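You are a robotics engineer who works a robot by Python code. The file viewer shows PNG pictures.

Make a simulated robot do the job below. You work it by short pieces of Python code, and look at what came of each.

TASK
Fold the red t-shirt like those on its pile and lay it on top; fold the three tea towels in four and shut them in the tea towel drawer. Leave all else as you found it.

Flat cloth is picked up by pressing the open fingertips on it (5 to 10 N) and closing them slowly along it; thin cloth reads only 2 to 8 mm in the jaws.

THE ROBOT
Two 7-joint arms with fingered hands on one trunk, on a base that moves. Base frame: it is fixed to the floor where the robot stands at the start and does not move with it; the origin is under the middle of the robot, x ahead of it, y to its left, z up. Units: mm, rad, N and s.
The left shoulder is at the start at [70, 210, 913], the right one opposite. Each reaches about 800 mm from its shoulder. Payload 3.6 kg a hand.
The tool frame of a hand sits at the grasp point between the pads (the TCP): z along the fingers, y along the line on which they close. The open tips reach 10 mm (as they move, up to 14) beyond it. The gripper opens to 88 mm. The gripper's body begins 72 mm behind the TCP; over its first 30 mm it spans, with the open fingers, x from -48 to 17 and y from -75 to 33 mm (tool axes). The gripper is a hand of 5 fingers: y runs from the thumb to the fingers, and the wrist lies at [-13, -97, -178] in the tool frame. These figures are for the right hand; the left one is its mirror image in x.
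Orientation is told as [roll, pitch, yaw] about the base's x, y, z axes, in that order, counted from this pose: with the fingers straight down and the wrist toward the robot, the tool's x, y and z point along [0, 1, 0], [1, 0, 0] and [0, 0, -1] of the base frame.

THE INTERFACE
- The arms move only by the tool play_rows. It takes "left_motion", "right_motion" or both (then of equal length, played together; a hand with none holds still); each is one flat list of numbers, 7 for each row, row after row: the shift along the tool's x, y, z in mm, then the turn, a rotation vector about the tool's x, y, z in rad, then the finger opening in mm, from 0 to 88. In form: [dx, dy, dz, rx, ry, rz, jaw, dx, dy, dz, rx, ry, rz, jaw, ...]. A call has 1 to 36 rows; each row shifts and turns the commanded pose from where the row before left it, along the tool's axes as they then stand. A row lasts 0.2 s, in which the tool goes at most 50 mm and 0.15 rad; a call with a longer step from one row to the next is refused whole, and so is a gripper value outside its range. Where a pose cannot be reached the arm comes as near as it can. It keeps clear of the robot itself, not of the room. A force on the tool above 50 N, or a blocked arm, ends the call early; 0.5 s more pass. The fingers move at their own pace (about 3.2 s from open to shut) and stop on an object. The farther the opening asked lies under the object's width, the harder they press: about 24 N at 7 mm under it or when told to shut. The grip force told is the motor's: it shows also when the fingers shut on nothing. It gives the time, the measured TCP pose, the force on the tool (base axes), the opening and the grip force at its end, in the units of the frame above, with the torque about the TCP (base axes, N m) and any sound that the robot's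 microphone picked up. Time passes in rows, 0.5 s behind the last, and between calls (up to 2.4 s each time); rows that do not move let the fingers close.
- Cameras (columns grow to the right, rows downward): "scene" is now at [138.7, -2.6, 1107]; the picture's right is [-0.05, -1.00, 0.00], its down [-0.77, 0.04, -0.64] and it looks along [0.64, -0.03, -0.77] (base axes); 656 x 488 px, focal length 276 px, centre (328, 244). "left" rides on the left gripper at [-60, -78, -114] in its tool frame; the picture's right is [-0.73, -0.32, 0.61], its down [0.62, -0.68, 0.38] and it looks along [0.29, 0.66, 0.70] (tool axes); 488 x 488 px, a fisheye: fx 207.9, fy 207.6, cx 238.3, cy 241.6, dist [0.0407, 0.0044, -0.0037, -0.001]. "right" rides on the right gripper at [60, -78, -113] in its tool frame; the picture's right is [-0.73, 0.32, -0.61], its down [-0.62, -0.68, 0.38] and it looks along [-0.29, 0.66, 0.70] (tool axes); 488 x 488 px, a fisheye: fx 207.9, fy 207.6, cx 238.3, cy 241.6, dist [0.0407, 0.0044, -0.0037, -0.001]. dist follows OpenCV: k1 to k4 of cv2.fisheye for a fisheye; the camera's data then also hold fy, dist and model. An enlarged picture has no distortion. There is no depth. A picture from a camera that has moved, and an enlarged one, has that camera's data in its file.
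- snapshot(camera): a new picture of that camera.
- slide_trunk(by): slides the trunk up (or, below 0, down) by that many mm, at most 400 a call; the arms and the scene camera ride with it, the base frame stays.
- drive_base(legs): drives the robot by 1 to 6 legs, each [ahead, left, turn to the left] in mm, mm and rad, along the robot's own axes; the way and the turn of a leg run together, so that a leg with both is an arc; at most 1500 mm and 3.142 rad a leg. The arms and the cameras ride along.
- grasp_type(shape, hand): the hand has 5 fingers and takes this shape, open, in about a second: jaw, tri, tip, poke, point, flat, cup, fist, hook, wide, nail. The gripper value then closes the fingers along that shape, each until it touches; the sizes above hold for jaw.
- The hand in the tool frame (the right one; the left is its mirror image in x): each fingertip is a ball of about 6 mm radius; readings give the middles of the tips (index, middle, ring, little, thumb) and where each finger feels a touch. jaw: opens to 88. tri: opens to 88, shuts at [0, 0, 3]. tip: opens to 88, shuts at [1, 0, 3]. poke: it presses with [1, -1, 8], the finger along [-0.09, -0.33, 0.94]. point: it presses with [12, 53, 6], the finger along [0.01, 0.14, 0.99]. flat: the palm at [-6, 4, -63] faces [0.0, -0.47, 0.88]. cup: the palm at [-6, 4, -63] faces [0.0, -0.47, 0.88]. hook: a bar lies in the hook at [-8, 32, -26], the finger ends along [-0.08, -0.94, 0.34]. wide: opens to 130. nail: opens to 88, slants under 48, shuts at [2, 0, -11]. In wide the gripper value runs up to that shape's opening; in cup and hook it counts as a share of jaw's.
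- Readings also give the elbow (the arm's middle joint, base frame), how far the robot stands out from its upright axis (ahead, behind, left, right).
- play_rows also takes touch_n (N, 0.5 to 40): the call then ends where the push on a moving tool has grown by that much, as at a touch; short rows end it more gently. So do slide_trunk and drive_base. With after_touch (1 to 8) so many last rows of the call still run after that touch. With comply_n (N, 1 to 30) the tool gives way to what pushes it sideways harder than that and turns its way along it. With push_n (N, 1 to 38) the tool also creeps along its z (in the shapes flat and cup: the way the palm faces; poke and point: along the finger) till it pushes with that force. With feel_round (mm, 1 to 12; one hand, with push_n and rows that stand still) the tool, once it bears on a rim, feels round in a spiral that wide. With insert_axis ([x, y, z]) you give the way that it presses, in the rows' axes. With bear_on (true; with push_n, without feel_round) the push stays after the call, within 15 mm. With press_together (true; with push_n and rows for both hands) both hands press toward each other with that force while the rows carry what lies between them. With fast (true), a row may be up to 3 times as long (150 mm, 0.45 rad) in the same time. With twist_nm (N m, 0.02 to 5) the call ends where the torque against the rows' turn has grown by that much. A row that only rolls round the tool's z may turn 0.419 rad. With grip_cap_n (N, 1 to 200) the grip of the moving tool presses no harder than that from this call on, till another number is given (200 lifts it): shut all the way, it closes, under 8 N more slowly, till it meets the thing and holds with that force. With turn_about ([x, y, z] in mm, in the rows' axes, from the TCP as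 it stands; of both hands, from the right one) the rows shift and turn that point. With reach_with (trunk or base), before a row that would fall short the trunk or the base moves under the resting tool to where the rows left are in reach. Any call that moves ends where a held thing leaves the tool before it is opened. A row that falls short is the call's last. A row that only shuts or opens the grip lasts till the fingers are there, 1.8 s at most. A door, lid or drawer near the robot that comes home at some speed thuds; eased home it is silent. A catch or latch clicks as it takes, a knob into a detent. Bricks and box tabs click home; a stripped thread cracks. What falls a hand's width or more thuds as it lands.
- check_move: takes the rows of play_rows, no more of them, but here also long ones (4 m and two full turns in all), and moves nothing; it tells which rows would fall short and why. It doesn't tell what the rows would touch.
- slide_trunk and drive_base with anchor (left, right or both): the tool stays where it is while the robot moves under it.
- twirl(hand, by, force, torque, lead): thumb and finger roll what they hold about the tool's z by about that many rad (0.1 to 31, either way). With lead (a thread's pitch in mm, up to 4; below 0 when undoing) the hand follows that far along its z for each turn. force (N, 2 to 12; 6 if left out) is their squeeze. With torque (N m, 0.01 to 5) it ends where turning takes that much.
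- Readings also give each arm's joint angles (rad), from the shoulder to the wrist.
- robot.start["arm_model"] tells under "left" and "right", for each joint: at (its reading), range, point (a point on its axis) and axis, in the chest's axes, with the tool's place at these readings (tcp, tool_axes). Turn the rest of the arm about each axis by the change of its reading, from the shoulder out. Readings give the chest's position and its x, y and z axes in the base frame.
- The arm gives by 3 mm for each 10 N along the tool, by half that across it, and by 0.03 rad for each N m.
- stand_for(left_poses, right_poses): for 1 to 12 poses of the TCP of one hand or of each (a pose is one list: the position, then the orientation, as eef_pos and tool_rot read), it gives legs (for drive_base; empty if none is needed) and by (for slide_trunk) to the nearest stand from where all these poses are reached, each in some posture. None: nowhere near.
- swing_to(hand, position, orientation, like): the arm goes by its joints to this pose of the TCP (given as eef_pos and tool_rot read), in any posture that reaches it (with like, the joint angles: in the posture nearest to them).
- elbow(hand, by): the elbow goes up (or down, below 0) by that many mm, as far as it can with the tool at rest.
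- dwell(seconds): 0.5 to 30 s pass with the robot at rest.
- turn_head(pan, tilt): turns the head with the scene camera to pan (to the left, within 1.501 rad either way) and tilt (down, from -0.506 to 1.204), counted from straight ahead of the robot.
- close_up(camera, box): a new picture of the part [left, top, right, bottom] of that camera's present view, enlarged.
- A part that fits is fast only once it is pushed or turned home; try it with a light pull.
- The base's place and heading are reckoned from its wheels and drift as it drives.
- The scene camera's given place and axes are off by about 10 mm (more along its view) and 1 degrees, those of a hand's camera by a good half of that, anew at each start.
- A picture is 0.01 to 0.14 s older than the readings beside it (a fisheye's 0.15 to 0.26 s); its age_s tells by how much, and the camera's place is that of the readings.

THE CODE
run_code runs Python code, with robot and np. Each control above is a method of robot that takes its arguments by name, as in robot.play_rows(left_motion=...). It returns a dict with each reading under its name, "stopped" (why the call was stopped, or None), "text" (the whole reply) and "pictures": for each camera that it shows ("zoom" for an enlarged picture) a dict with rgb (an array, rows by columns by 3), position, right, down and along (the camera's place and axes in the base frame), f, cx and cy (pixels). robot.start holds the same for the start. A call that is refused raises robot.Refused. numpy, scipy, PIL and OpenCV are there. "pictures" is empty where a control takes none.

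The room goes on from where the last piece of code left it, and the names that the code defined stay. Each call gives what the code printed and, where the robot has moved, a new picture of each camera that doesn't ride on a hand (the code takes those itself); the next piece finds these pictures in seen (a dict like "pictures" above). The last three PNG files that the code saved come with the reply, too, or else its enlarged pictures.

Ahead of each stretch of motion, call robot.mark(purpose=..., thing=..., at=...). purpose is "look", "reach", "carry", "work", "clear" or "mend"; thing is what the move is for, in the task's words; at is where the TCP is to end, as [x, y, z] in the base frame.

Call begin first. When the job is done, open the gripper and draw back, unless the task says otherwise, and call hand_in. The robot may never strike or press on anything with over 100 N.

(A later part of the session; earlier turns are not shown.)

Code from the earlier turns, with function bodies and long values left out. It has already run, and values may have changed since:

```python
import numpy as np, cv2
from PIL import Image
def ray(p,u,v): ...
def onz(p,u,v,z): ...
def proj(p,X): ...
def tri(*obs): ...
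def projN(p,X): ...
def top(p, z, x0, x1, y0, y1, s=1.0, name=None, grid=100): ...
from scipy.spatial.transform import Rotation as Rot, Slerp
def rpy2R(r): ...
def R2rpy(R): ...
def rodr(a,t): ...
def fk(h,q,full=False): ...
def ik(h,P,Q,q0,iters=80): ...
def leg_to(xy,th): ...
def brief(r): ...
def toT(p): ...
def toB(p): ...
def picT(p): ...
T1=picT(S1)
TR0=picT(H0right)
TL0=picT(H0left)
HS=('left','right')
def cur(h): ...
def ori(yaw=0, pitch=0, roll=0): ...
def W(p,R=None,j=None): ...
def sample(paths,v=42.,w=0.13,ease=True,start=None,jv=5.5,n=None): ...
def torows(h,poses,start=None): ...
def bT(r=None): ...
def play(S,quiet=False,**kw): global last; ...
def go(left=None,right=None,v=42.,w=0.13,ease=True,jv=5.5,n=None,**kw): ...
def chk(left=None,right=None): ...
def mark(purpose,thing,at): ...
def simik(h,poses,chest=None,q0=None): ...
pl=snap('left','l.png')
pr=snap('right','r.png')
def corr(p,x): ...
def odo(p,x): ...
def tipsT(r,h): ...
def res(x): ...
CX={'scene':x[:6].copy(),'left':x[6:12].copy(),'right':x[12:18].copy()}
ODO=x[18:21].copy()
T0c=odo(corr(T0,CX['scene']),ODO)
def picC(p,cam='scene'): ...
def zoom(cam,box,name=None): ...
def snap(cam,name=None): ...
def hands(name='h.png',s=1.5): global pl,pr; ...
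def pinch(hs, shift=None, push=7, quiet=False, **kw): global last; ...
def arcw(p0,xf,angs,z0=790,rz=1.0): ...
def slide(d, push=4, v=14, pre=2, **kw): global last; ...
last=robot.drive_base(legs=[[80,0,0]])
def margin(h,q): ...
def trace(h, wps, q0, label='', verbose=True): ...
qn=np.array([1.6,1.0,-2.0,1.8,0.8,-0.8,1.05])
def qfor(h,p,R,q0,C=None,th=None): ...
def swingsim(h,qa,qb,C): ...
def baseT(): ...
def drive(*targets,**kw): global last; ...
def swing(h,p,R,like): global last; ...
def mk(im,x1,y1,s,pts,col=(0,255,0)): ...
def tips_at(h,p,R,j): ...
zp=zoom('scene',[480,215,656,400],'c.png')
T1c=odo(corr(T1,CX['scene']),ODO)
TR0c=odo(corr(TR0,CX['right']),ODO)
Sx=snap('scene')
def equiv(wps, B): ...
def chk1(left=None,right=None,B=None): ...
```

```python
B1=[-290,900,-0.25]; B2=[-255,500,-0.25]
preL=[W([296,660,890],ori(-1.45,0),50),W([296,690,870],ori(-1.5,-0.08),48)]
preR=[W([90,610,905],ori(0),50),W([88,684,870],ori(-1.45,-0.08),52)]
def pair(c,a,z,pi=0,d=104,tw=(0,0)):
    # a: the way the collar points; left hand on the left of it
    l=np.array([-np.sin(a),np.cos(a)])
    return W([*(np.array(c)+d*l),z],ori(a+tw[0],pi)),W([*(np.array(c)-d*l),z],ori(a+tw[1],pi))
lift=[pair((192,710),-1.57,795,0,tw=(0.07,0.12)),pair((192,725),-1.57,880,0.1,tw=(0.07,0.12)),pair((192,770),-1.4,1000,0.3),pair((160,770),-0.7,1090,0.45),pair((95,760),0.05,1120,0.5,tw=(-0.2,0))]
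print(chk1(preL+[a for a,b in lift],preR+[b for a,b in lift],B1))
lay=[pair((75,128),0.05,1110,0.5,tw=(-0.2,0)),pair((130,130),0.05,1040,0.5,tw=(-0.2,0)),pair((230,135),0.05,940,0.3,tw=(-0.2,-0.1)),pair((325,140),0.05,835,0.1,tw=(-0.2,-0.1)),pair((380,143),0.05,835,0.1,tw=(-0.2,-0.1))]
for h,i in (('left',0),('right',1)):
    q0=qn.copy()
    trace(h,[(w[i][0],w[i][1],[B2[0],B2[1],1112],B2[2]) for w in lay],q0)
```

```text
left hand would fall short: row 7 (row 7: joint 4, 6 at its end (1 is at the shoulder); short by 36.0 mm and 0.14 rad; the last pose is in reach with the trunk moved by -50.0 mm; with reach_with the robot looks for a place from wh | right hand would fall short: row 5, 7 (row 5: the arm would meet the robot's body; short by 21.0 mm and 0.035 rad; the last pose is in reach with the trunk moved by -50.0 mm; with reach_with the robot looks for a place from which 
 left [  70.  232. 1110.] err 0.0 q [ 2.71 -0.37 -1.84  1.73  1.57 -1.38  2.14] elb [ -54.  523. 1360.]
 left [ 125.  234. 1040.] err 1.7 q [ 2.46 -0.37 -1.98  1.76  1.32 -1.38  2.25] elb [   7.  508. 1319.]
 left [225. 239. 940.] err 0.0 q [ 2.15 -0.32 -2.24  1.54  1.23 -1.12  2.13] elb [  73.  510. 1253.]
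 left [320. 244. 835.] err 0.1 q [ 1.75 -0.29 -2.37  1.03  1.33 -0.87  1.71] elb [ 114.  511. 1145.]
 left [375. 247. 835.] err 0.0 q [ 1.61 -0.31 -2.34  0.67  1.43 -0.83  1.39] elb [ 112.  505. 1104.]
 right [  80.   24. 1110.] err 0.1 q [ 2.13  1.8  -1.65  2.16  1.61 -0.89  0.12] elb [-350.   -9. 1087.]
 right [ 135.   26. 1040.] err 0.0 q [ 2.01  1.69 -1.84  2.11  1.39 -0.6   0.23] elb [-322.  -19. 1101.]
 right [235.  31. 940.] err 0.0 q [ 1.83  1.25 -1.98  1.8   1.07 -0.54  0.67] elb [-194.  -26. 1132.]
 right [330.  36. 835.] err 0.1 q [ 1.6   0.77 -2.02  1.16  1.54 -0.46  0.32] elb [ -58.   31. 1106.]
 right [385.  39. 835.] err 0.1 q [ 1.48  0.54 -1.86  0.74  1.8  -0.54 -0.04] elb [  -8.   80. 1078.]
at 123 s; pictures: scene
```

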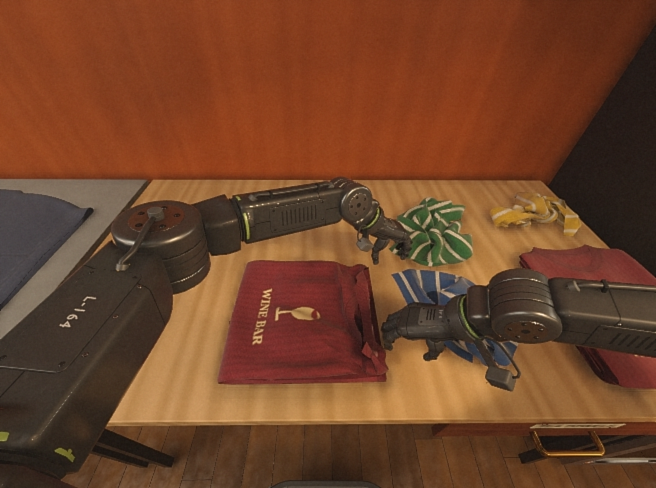

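```python
B1=[-305,900,-0.25]; B2=[-300,460,-0.22]
def b2b(w,Ba,Bb):
    A=Rot.from_euler('z',Bb[2]-Ba[2]).as_matrix()
    return (A@(w[0]-np.r_[Ba[:2],0])+np.r_[Bb[:2],0],A@w[1],w[2])
for pi in (0.1,0.3):
    lay=[pair((90,128),0.05,1120,pi,tw=(-0.25,-0.1)),pair((130,130),0.05,1040,pi,tw=(-0.25,-0.1)),pair((230,135),0.05,940,0.2,tw=(-0.25,-0.1)),pair((325,140),0.05,835,0.1,tw=(-0.25,-0.1))]
    lay1=[(b2b(a,B2,B1),b2b(b,B2,B1)) for a,b in lay]
    lift=[pair((192,710),-1.57,795,0,tw=(0.07,0.12)),pair((192,725),-1.57,880,0.0,tw=(0.07,0.12)),pair((195,745),-1.25,990,0.0),pair((170,700),-0.6,1090,pi,tw=(-0.1,0))]+lay1
    print(pi,lay1[0][0][0],lay1[0][1][0],chk1(preL+[a for a,b in lift],preR+[b for a,b in lift],B1))
```

```text
0.1 [  72.78614576  660.43034441 1120.        ] [  76.94586843  452.47194302 1120.        ] every row is in reach
0.3 [  72.78614576  660.43034441 1120.        ] [  76.94586843  452.47194302 1120.        ] every row is in reach
at 123 s; pictures: scene
```

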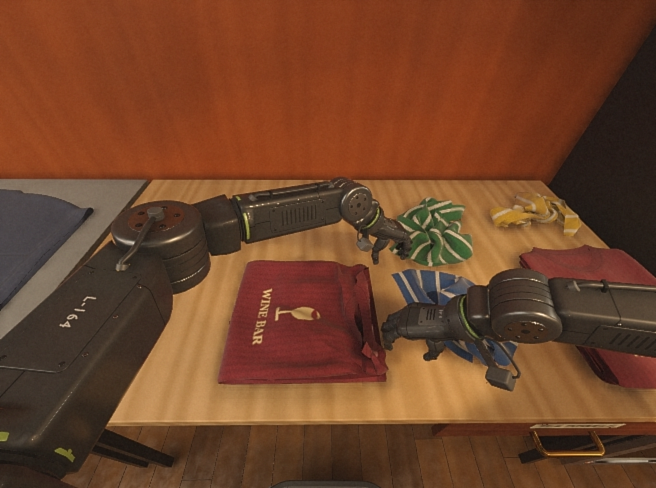

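```python
mark('reach','red t-shirt',[296,690,870])
go(equiv(preL,np.array(B1)),equiv(preR,np.array(B1)),v=35,w=0.14)
drive(B1)
hands(); zc=zoom('scene',[170,200,470,425],'a.png')
a=top(pl,788,0,400,600,800,2.0,grid=50); b=top(pr,788,0,400,600,800,2.0,grid=50); c=top(zc,788,0,400,600,800,2.0,grid=50)
cand=tips_at('left',[296,690,792],ori(-1.5,-0.08),48)+tips_at('right',[88,684,792],ori(-1.45,-0.08),52)
Image.fromarray(np.hstack([mk(i,400,800,2,cand) for i in (a,b,c)])).save('c.png')
```

```text
t 127.7 stopped: None | baseT [-262.  767.] 0.007 chest z 1113.0
  left [373.1 717.7 870.4] [ 0.    0.08 -1.23] F [-0.1 -0.2  0.3] open 49.3 grip 0.0 elb [ 114.  968. 1083.]
  right [173.9 657.1 870.4] [ 0.    0.08 -1.2 ] F [-0.3  0.3 -0.4] open 50.8 grip 0.1 elb [  84.  507. 1243.]
   left joints allow a turn about the tool's z of [0.175, -1.92]
   right joints allow a turn about the tool's z of [0.698, -1.92]
   err left [-0.   0.6  0.4] rot 0.009 rows 19
   err right [ 0.5 -1.3  0.4] rot 0.007 rows 19
t 129.5 stopped: None | baseT [-299.  906.] -0.247 chest z 1113.0
  left [299.9 699.3 870.9] [ 0.    0.08 -1.48] F [-0.1 -0.4 -0.2] open 49.3 grip 0.0 elb [ 111. 1005. 1083.]
  right [ 91.3 690.2 870.7] [ 0.    0.08 -1.45] F [ 0.3  0.2 -0.4] open 50.8 grip 0.1 elb [ -31.  567. 1243.]
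at 130 s; pictures: scene, h.png, a.png, c.png
```

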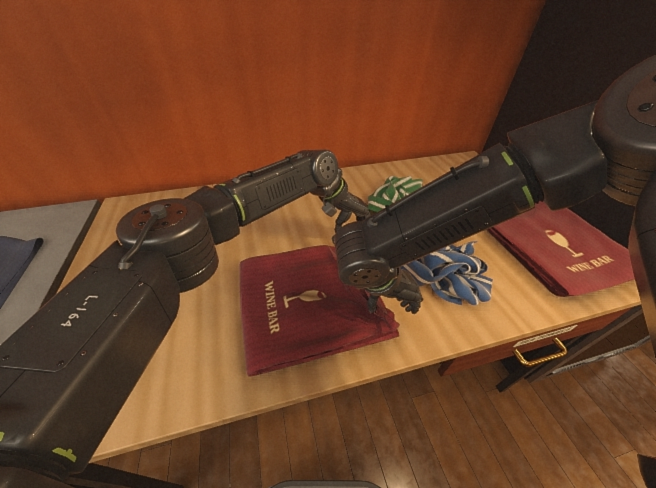

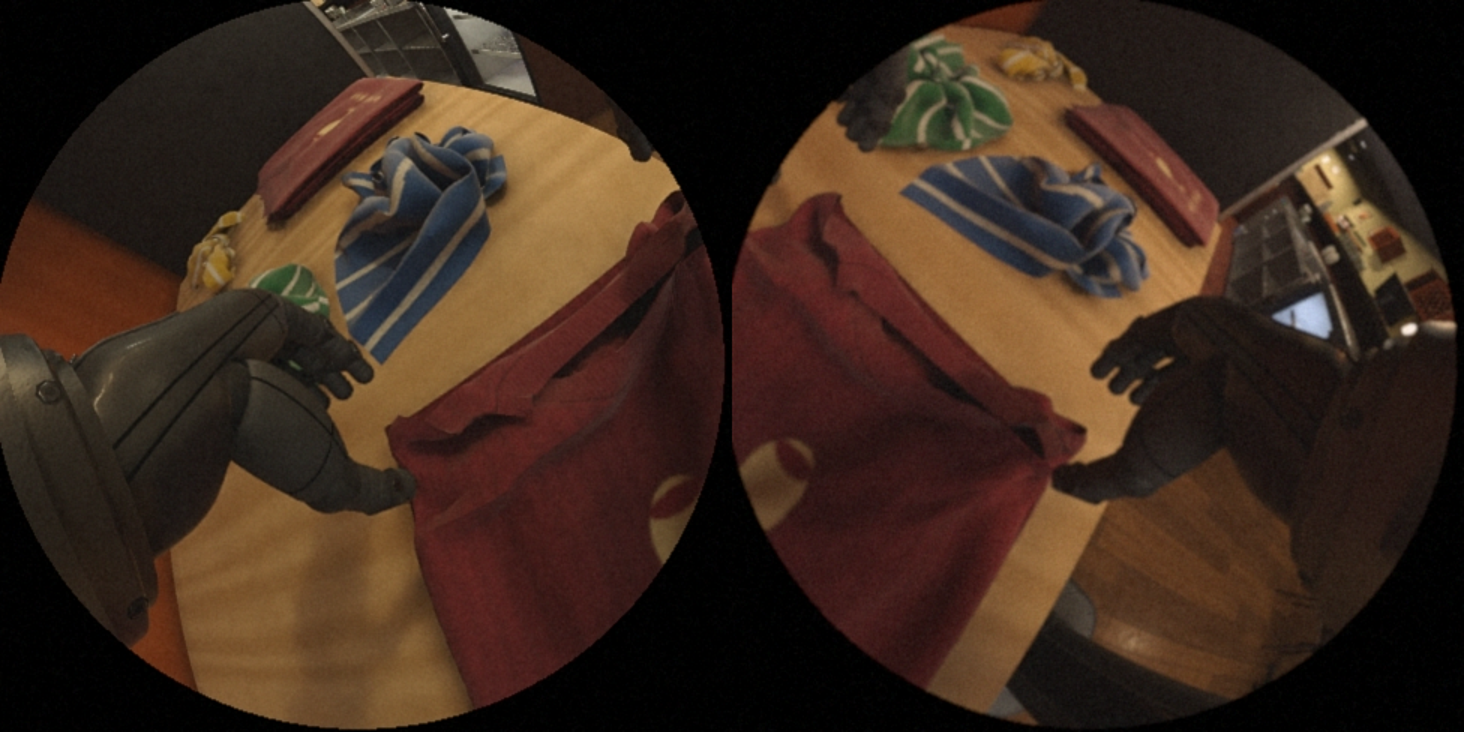

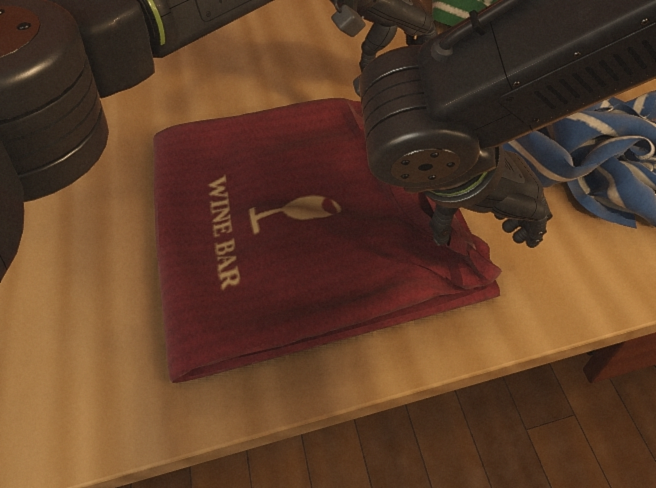

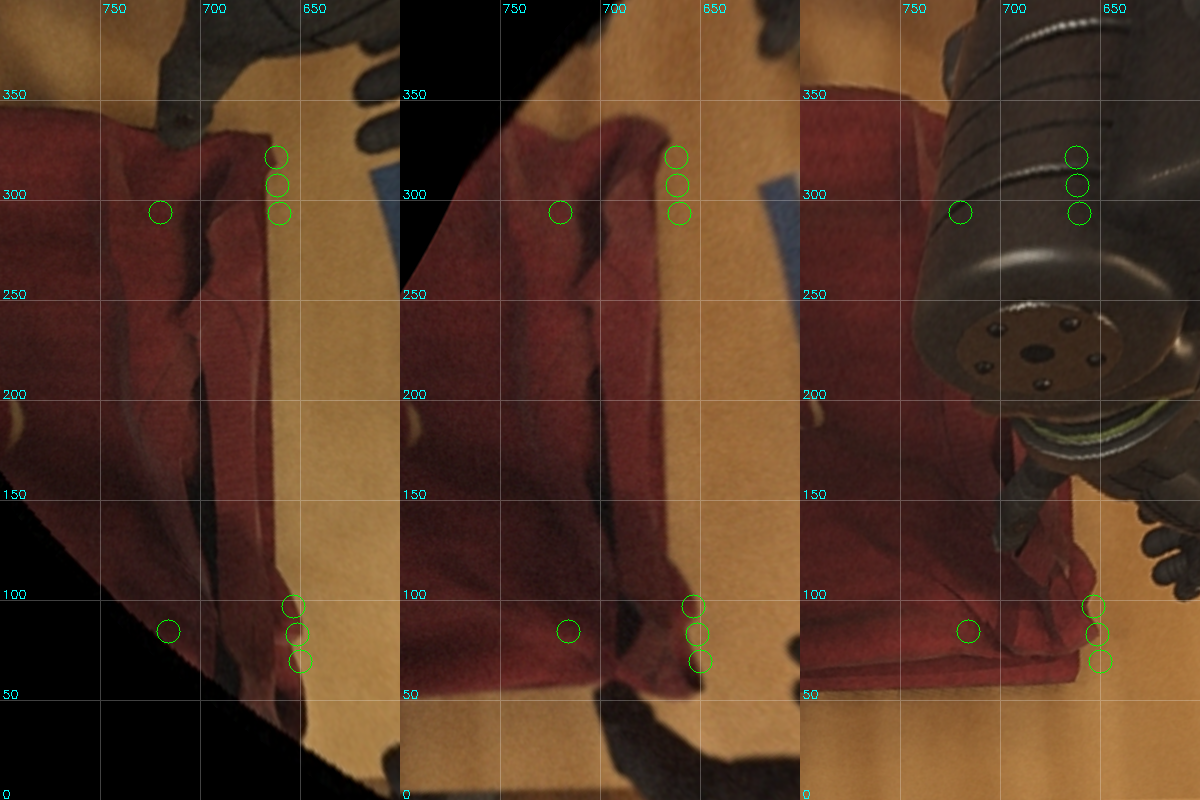

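```python
go([W([296,689,815],ori(-1.5,-0.08),49)],[W([93,681,815],ori(-1.45,-0.08),54)],v=22,quiet=True)
go([W([296,689,785])],[W([93,681,785])],v=4,ease=False,touch_n=3.5)
pinch(HS,{'left':-1,'right':-1},push=9)
print(last['left_fingertips'],last['right_fingertips'])
if min(last['left_opening'],last['right_opening'])>3:
    mark('carry','red t-shirt',[296,722,865])
    a=cur('left')[0];b=cur('right')[0]
    go([W([a[0],a[1]+12,868],ori(-1.5,0))],[W([b[0],b[1]+16,868],ori(-1.45,0))],v=16)
hands(); zc=zoom('scene',[230,220,470,400],'a.png')
```

```text
t 132.9 stopped: stopped in row 7 (right hand): the force on the tool changed by as much as was asked; the commanded pose now lies on the row's line, as far along as the tool got | baseT [-299.  906.] -0.247 chest z 1112.4
  left [296.5 689.1 795.7] [-0.    0.09 -1.5 ] F [-0.2 -0.6  1.6] open 49.3 grip 0.0 elb [  90.  966. 1042.]
  right [ 93.1 680.7 797.5] [ 0.    0.09 -1.45] F [-0.2  0.2  3.3] open 55.6 grip 0.1 elb [ -10.  577. 1198.]
   left joints allow a turn about the tool's z of [0.0, -1.745]
   right joints allow a turn about the tool's z of [0.524, -2.094]
   stopped in row 7 (right hand) the force on the tool changed by as much as was asked; the commanded pose now lies on the row's line, as far along as the tool got
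   err left [ 0.5  0.1 10.7] rot 0.003 rows 8
   err right [ 0.1 -0.3 12.5] rot 0.006 rows 8
t 136.5 stopped: None | baseT [-299.  906.] -0.247 chest z 1112.5
  left [293.8 710.7 792.9] [ 0.    0.08 -1.5 ] F [-0.4 -2.5  9.1] open 10.1 grip 23.7 elb [ 103. 1004. 1038.]
  right [ 89.6 705.1 797.5] [ 0.    0.08 -1.45] F [ 1.4 -1.8  7.2] open 0.3 grip 24.0 elb [  -2.  594. 1193.]
   left_mean force [-0.62, -2.72, 8.58]
   right_mean force [0.87, -2.52, 8.79]
   left joints allow a turn about the tool's z of [0.175, -1.92]
   right joints allow a turn about the tool's z of [0.524, -2.094]
[[-6.3, 14.3, 3.2], [8.5, 10.9, 3.0], [22.9, 7.7, 0.9], [36.7, 7.5, -10.4], [-3.4, -0.7, -0.9]] [[3.9, 6.5, 4.5], [-10.7, 6.2, 3.7], [-23.9, -0.1, 1.4], [-34.8, 1.6, -10.0], [-0.9, -9.0, 2.8]]
at 137 s; pictures: scene, h.png, a.png
```

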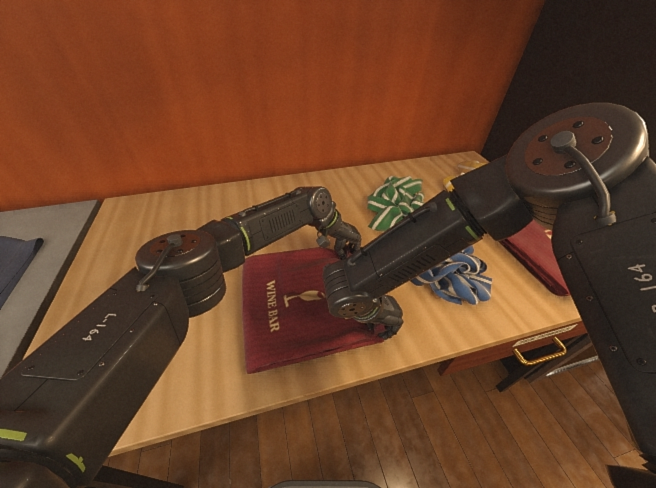

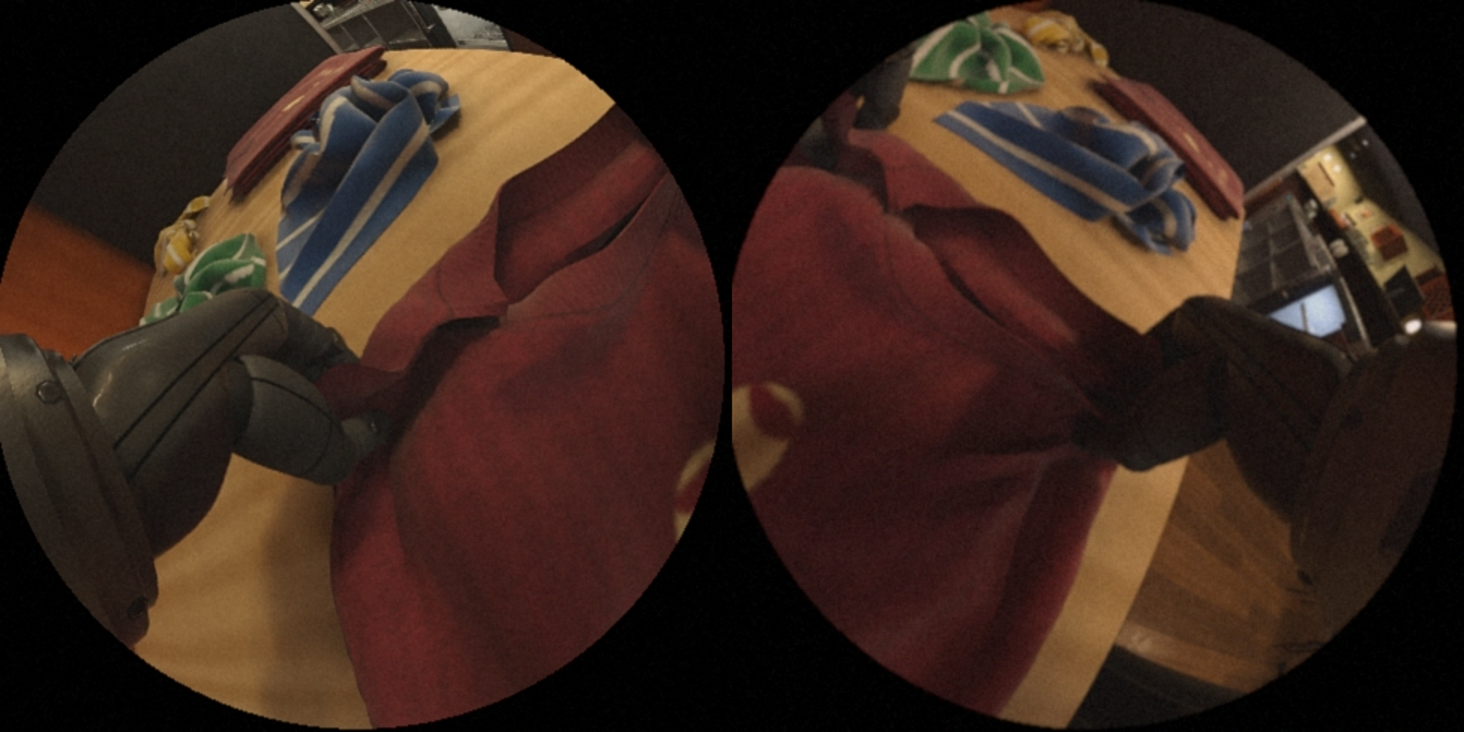

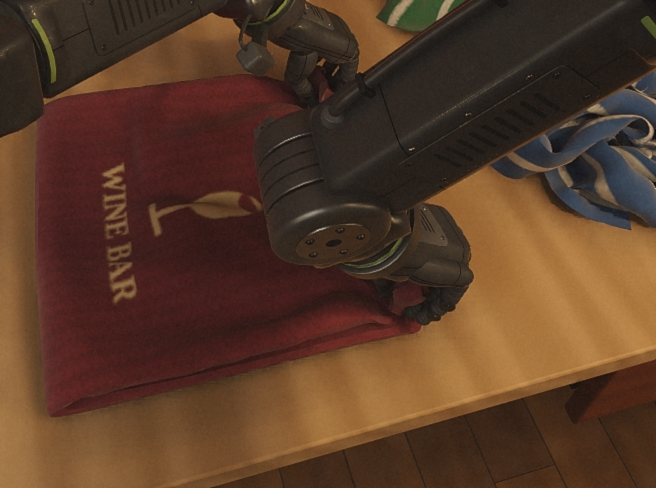

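```python
def bright(p,name,g=0.55):
    Image.fromarray((255*(p['rgb']/255.)**g).astype(np.uint8)).save(name)
za=zoom('scene',[345,300,420,356]); bright(za,'a.png'); zr=zoom('right',[150,170,330,350]); bright(zr,'b.png'); zl=zoom('left',[170,170,350,350]); bright(zl,'c.png')
```

```text
at 137 s; pictures: a.png, b.png, c.png
```

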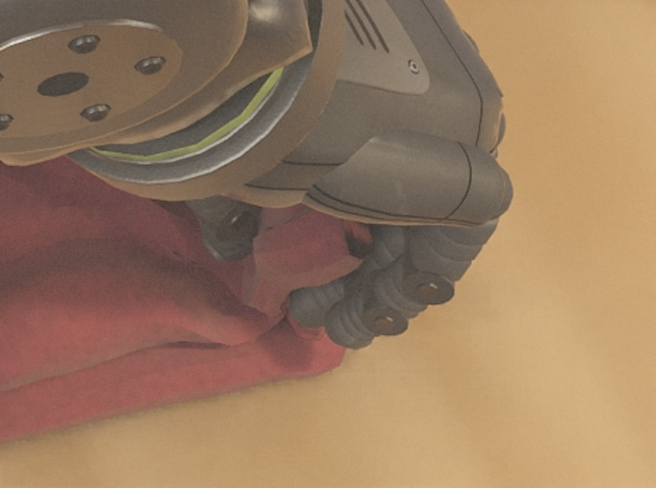

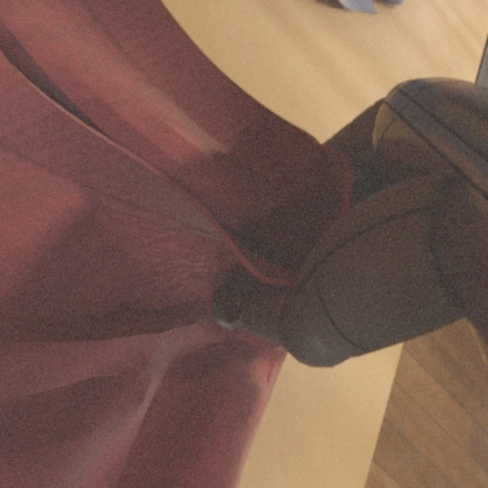

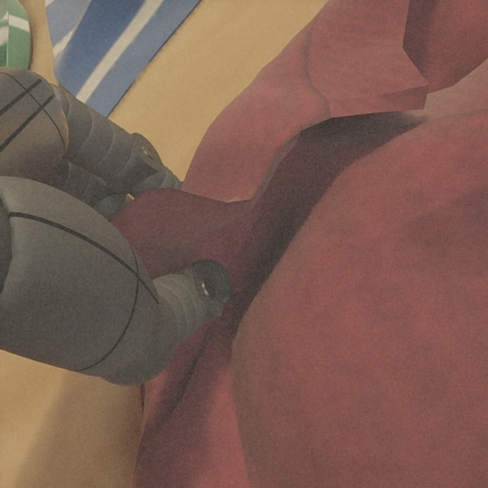

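```python
mark('carry','red t-shirt',[294,714,840])
go([W([294,714,842],ori(-1.5,-0.04))],[W([90,708,842],ori(-1.45,-0.04))],v=14)
za=zoom('scene',[320,240,440,360]); bright(za,'a.png',0.7); hands()
```

```text
t 138.6 stopped: None | baseT [-299.  907.] -0.247 chest z 1111.9
  left [294.2 715.7 837.7] [ 0.    0.04 -1.5 ] F [-0.  -0.3 -0.1] open 7.7 grip 23.8 elb [ 115. 1032. 1058.]
  right [ 90.4 708.8 839.6] [-0.01  0.04 -1.45] F [ 0.3  0.3 -0.8] open 0.0 grip 23.8 elb [ -12.  608. 1233.]
   left joints allow a turn about the tool's z of [0.349, -2.094]
   right joints allow a turn about the tool's z of [0.524, -2.094]
   err left [ 0.2  1.7 -4.3] rot 0.004 rows 5
   err right [ 0.4  0.8 -2.4] rot 0.007 rows 5
at 139 s; pictures: scene, a.png, h.png
```

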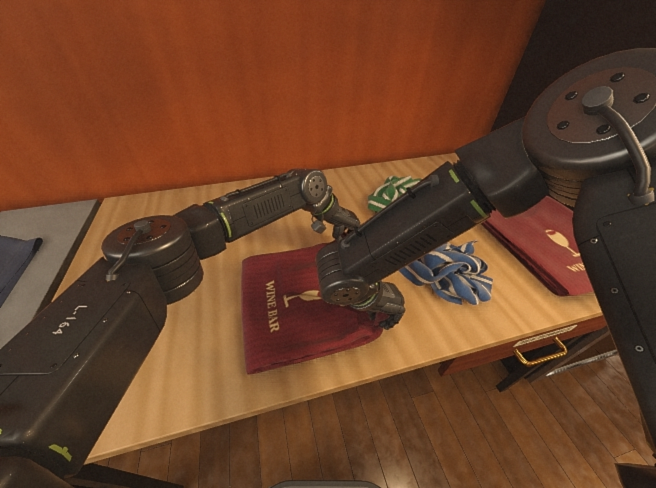

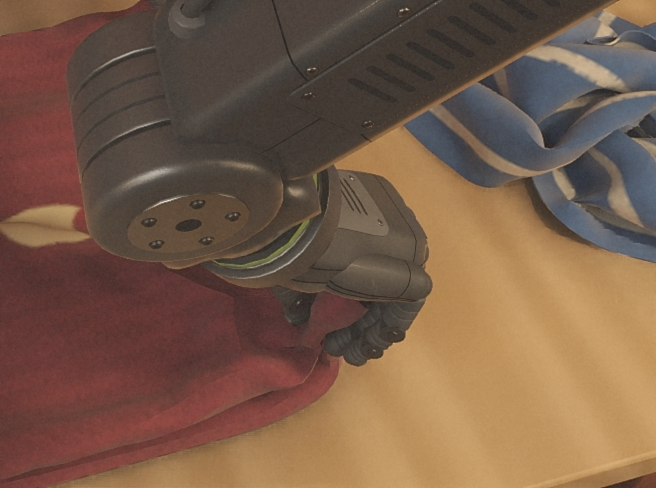

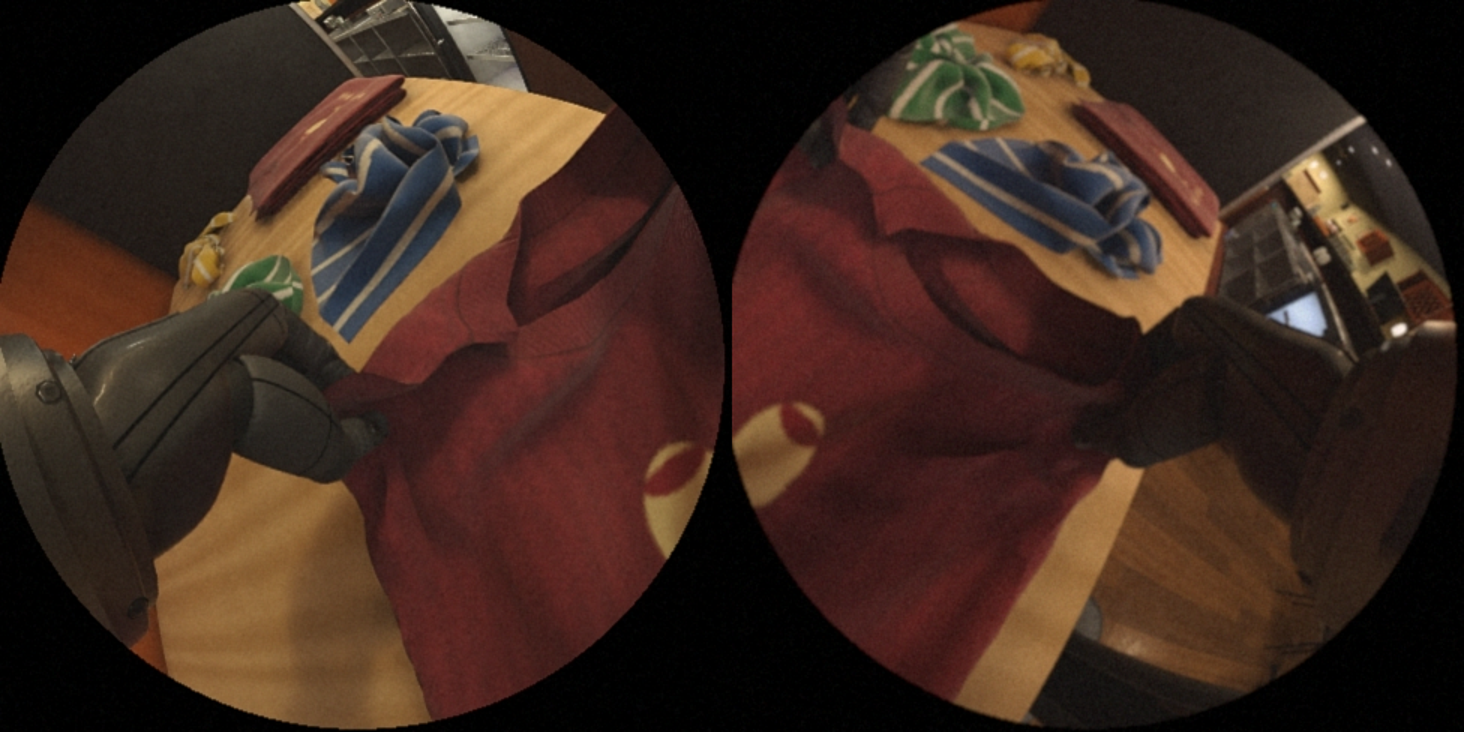

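```python
mark('carry','red t-shirt',[296,750,960])
go([W([295,728,900],ori(-1.5,0)),W([296,755,960],ori(-1.4,0))],[W([91,722,900],ori(-1.42,0)),W([93,735,960],ori(-1.3,0))],v=20)
za=zoom('scene',[230,180,470,400]); bright(za,'a.png',0.7); hands()
```

```text
t 141.7 stopped: None | baseT [-299.  906.] -0.247 chest z 1112.0
  left [295.9 755.  959.9] [ 0.  -0.  -1.4] F [-0.2 -0.2 -0.2] open 7.7 grip 24.0 elb [ 125. 1096. 1118.]
  right [ 92.6 735.6 959.8] [ 0.   -0.   -1.31] F [ 0.2  0.1 -1. ] open 0.0 grip 23.9 elb [ -73.  644. 1331.]
   left joints allow a turn about the tool's z of [0.524, -2.094]
   right joints allow a turn about the tool's z of [0.873, -1.745]
   err left [-0.1 -0.  -0.1] rot 0.004 rows 8
   err right [-0.4  0.6 -0.2] rot 0.008 rows 8
at 142 s; pictures: scene, a.png, h.png
```

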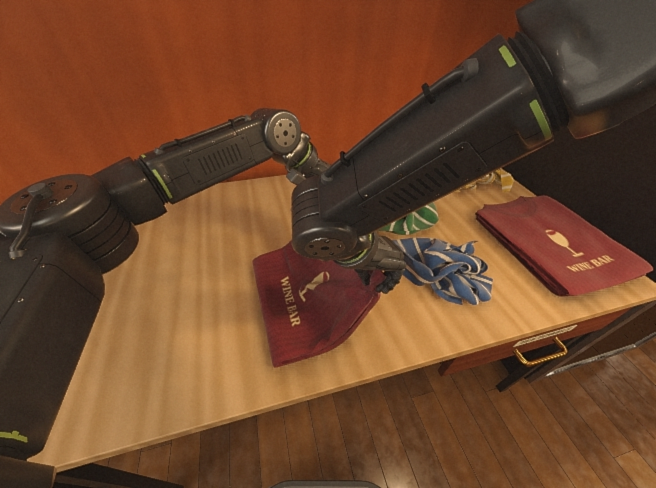

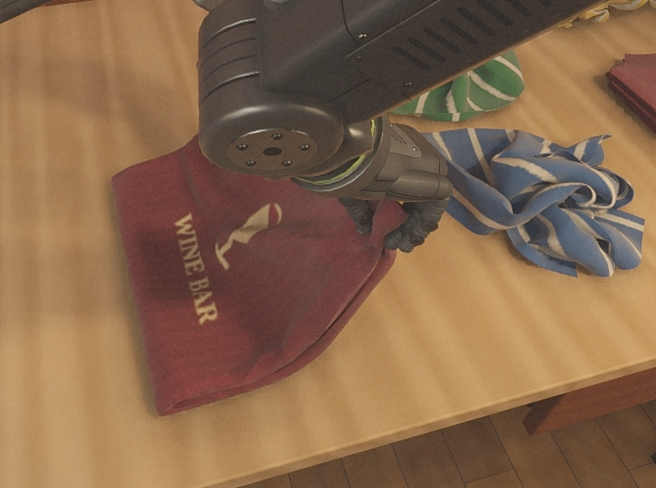

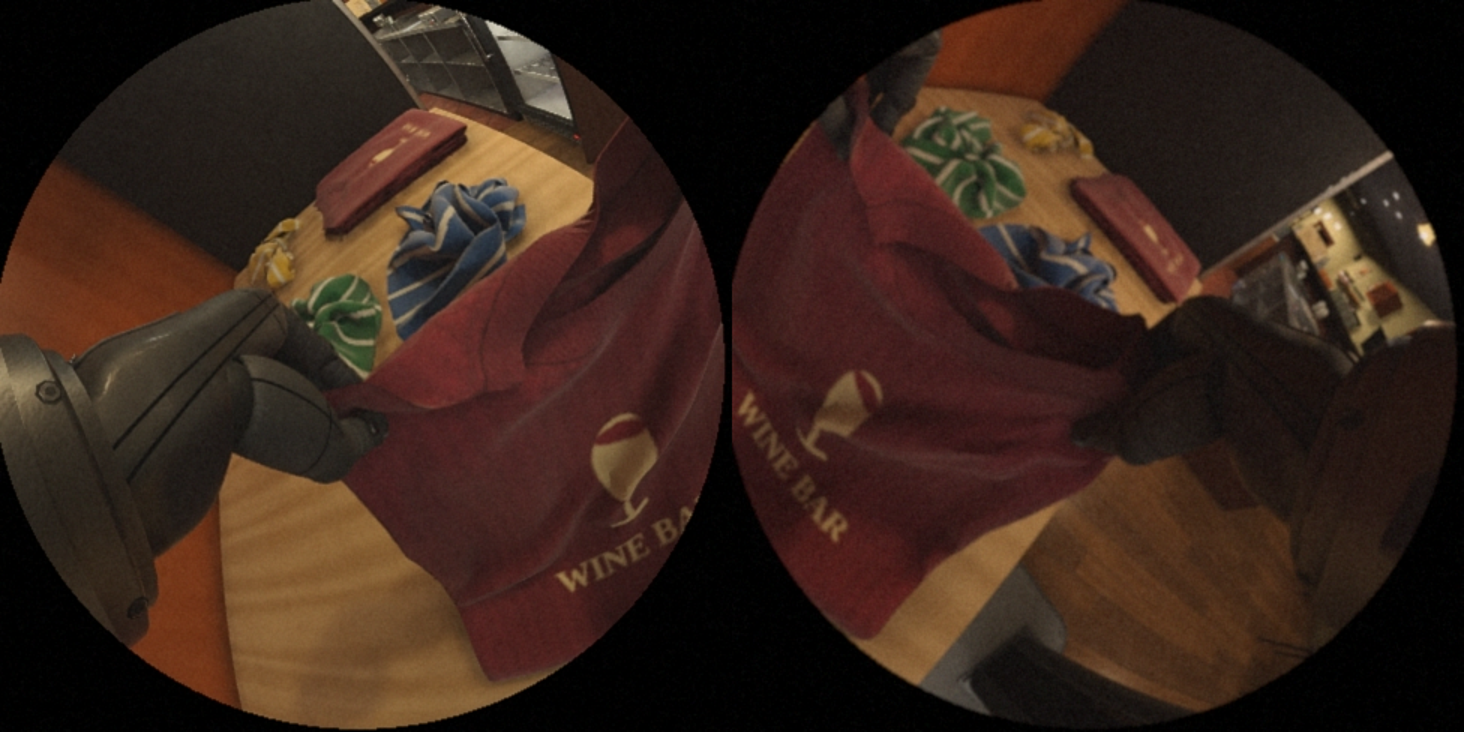

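```python
b=baseT(); B2=[-300,460,-0.22]
st=pair((85,128),0.05,1138,0.25,tw=(-0.25,-0.1)); c0=[b2b(w,B2,b) for w in st]
P=[pair((190,738),-0.95,1050,0.05,tw=(0,0.05)),pair((145,690),-0.4,1120,0.2,tw=(-0.1,0)),c0]
t=chk1([a for a,_ in P],[a for _,a in P]); print(t)
if 'fall short' not in t:
    mark('carry','red t-shirt',[85,232,1138])
    go([a for a,_ in P],[a for _,a in P],v=25,w=0.09)
    hands()
```

```text
every row is in reach
t 147.0 stopped: None | baseT [-299.  906.] -0.247 chest z 1112.8
  left [  75.1  667.9 1137.9] [ 0.   -0.25 -0.23] F [ 0.3 -0.9 -1.5] open 4.5 grip 23.4 elb [ -10.  997. 1350.]
  right [  80.4  459.3 1137.7] [ 0.   -0.25 -0.07] F [ 0.3  0.3 -0.8] open 0.0 grip 24.1 elb [-314.  382. 1165.]
   left joints allow a turn about the tool's z of [2.443, -0.349]
   right joints allow a turn about the tool's z of [1.047, -1.222]
   err left [ 0.5 -0.3 -0.1] rot 0.006 rows 19
   err right [ 1.  -0.9 -0.3] rot 0.004 rows 19
at 147 s; pictures: scene, h.png
```

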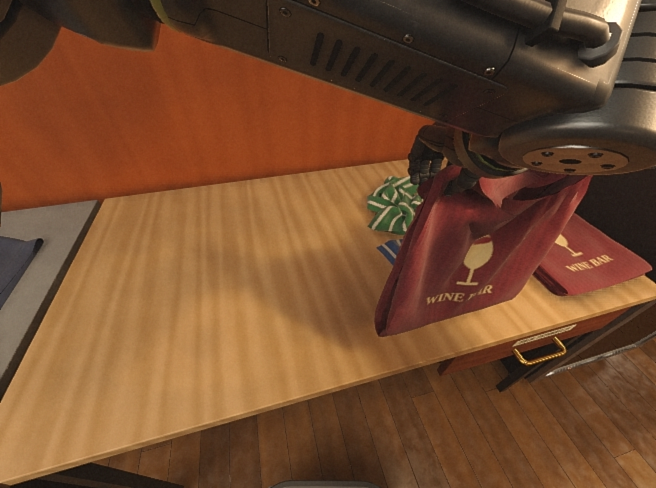

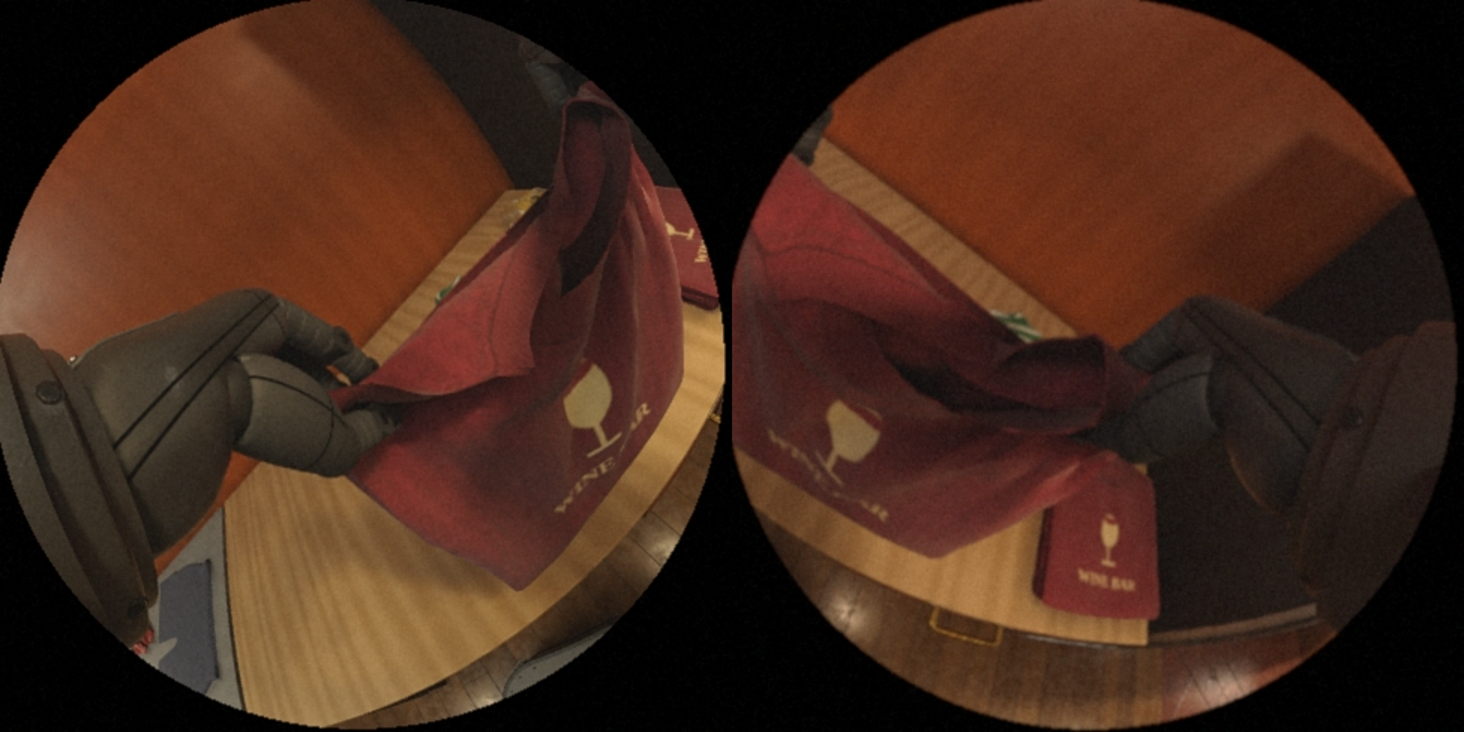

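```python
Sx=snap('scene')
print('bottom L',tri((Sx,379,336),(pl,522/1.5,590/1.5)),'bottom R',tri((Sx,513,298),(pr,935/1.5-488,557/1.5)))
print('table corner',onz(pr,1146/1.5-488,644/1.5,780),'pile',onz(pr,1158/1.5-488,615/1.5,810),onz(pr,1043/1.5-488,600/1.5,810))
drive((-300,478,-0.22))
hands(); Sx=snap('scene'); top(Sx,812,-100,450,-150,400,1.3,'a.png',grid=50); top(pr,812,-100,450,-150,400,1.3,'b.png',grid=50);
```

```text
bottom L (array([ 30.4, 723.7, 862.7]), [5.0, 5.0]) bottom R (array([ 49.9, 433.7, 861.4]), [1.3, 1.3])
table corner [ 17.96755754 -15.69016548 780.        ] pile [ 75.19992539 -12.48292645 810.        ] [ 57.59560108 252.89014742 810.        ]
t 151.5 stopped: None | baseT [-305.  480.] -0.234 chest z 1112.8
  left [  73.3  247.6 1137.6] [ 0.   -0.25 -0.22] F [ 0.6 -0.8 -1.2] open 4.2 grip 23.8 elb [ -17.  575. 1350.]
  right [  81.1   39.  1137.7] [ 0.   -0.25 -0.06] F [ 0.3  0.4 -0.3] open 0.0 grip 23.9 elb [-312.  -44. 1165.]
at 152 s; pictures: scene, h.png, a.png, b.png
```

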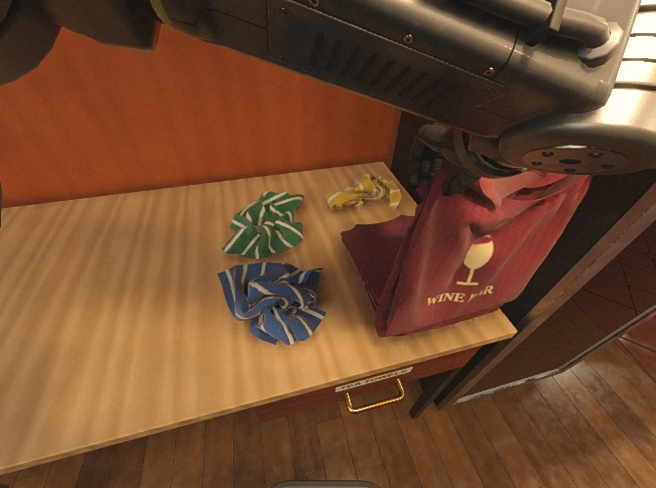

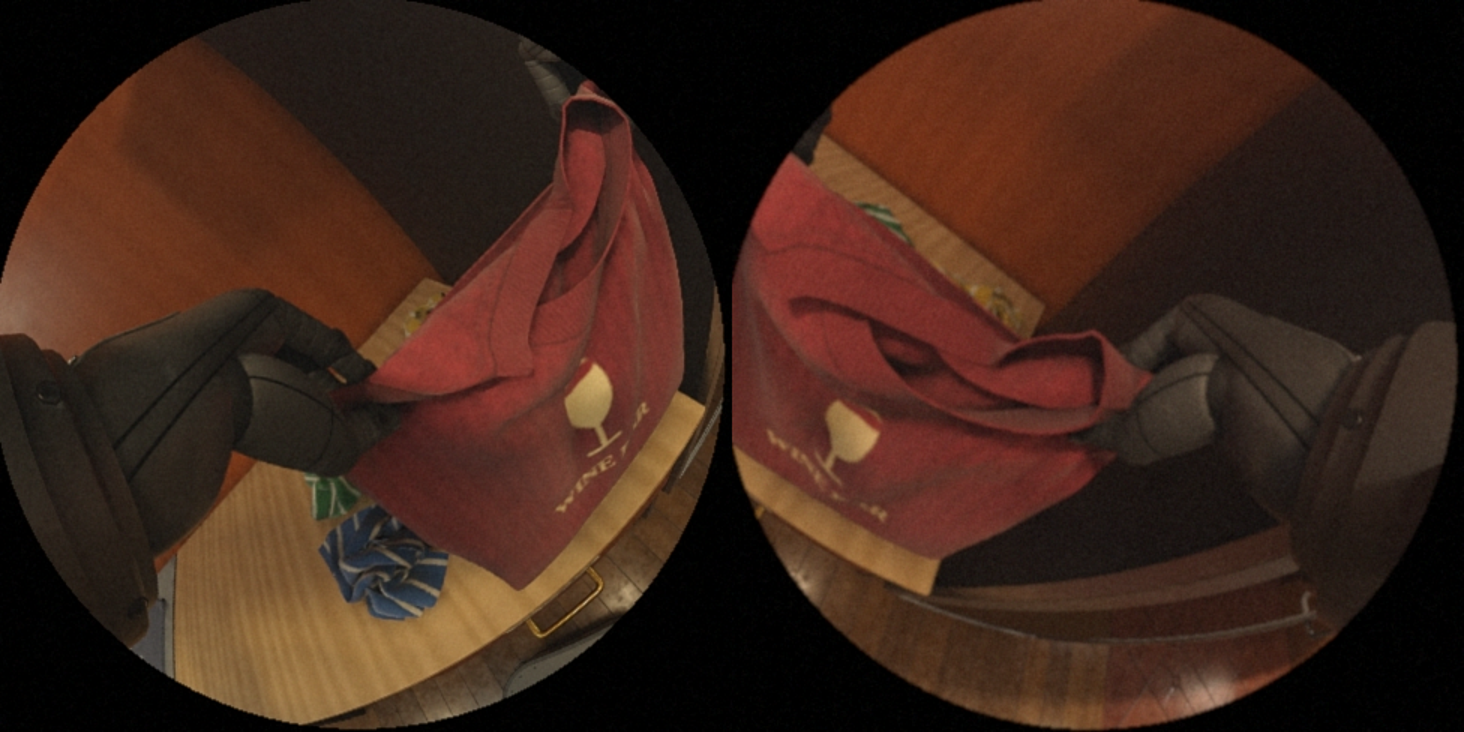

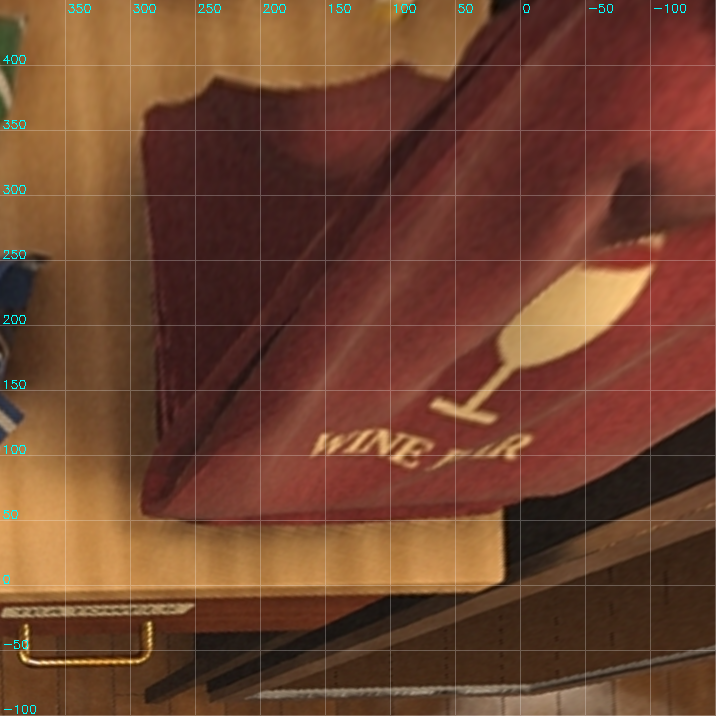

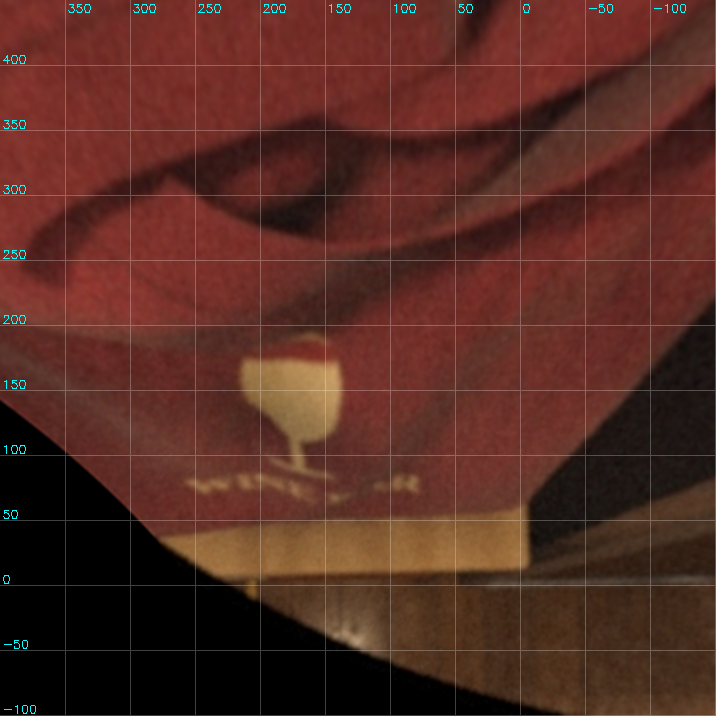

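```python
def vline(*obs):
    A=[];b=[]
    for p,u,v in obs:
        o,d=ray(p,u,v); n=np.array([-d[1],d[0]]);n/=np.linalg.norm(n); A.append(n);b.append(n@o[:2])
    x=np.linalg.lstsq(np.array(A),np.array(b),rcond=None)[0]; return x.round(0),(np.array(A)@x-b).round(0)
print('fridge panel edge',vline((Sx,530,309),(Sx,600,231),(Sx,650,176),(pr,1000/1.5-488,586/1.5),(pr,1150/1.5-488,566/1.5),(pr,1280/1.5-488,527/1.5)))
print('fridge foot',onz(Sx,413,416,0),onz(Sx,440,408,0))
print('table corner',onz(Sx,517,331,780),onz(pr,932/1.5-488,597/1.5,780),onz(pl,706/1.5,405/1.5,780),'back',onz(Sx,383,162,780),onz(pr,1046/1.5-488,306/1.5,780))
za=zoom('scene',[400,150,656,440]); bright(za,'a.png',0.6); zr=zoom('right',[80,320,400,460]); bright(zr,'b.png',0.6)
print('neck',tri((Sx,356,224),(zp,332,85)))
```

```text
fridge panel edge (array([-34., 133.]), array([ 3., -0., -2.,  0., -0., -1.]))
fridge foot [44.97124391 24.83324091  0.        ] [  46.81690213 -100.95481007    0.        ]
table corner [ 14.45779653 -13.24542998 780.        ] [ 16.7044771  -20.84595507 780.        ] [ 11.46664678 -16.31764782 780.        ] back [763.01568091   5.28545721 780.        ] [780.82484502  -0.84356678 780.        ]
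neck (array([387. , 235.9, 813.8]), [0.7, 0.7])
at 152 s; pictures: a.png, b.png
```

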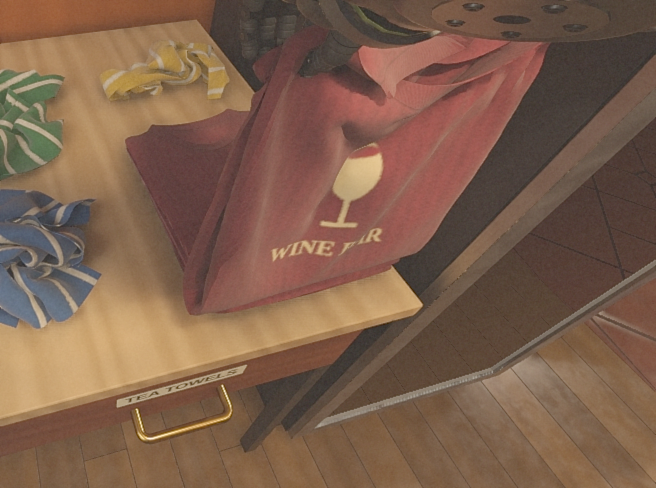

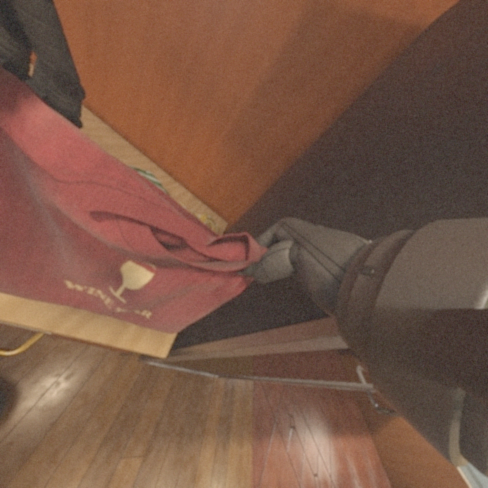

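```python
tw=(-0.2,-0.1)
P=[pair((96,130),0.05,1090,0.25,tw=tw),pair((150,135),0.05,1020,0.25,tw=tw),pair((220,140),0.05,945,0.2,tw=tw),pair((280,146),0.05,880,0.12,tw=tw)]
t=chk1([a for a,_ in P],[a for _,a in P]); print(t)
if 'fall short' not in t:
    mark('carry','red t-shirt',[314,252,838])
    go([a for a,_ in P],[a for _,a in P],v=22)
    hands(); za=zoom('scene',[300,150,560,380],'a.png'); top(za,825,0,450,-100,400,1.3,'b.png',grid=50)
```

```text
every row is in reach
t 156.3 stopped: None | baseT [-305.  479.] -0.234 chest z 1115.4
  left [274.9 250.3 880.3] [ 0.   -0.12 -0.15] F [-0.1 -0.4 -0.3] open 3.8 grip 23.6 elb [  99.  563. 1107.]
  right [286.   42.2 880.2] [ 0.   -0.12 -0.05] F [-0.3  0.1 -0.2] open 0.0 grip 23.6 elb [-111.    8. 1143.]
   left joints allow a turn about the tool's z of [1.745, -0.698]
   right joints allow a turn about the tool's z of [1.745, 0.0]
   err left [0.1 0.4 0.3] rot 0.003 rows 17
   err right [0.8 0.1 0.2] rot 0.003 rows 17
at 157 s; pictures: scene, h.png, a.png, b.png
```

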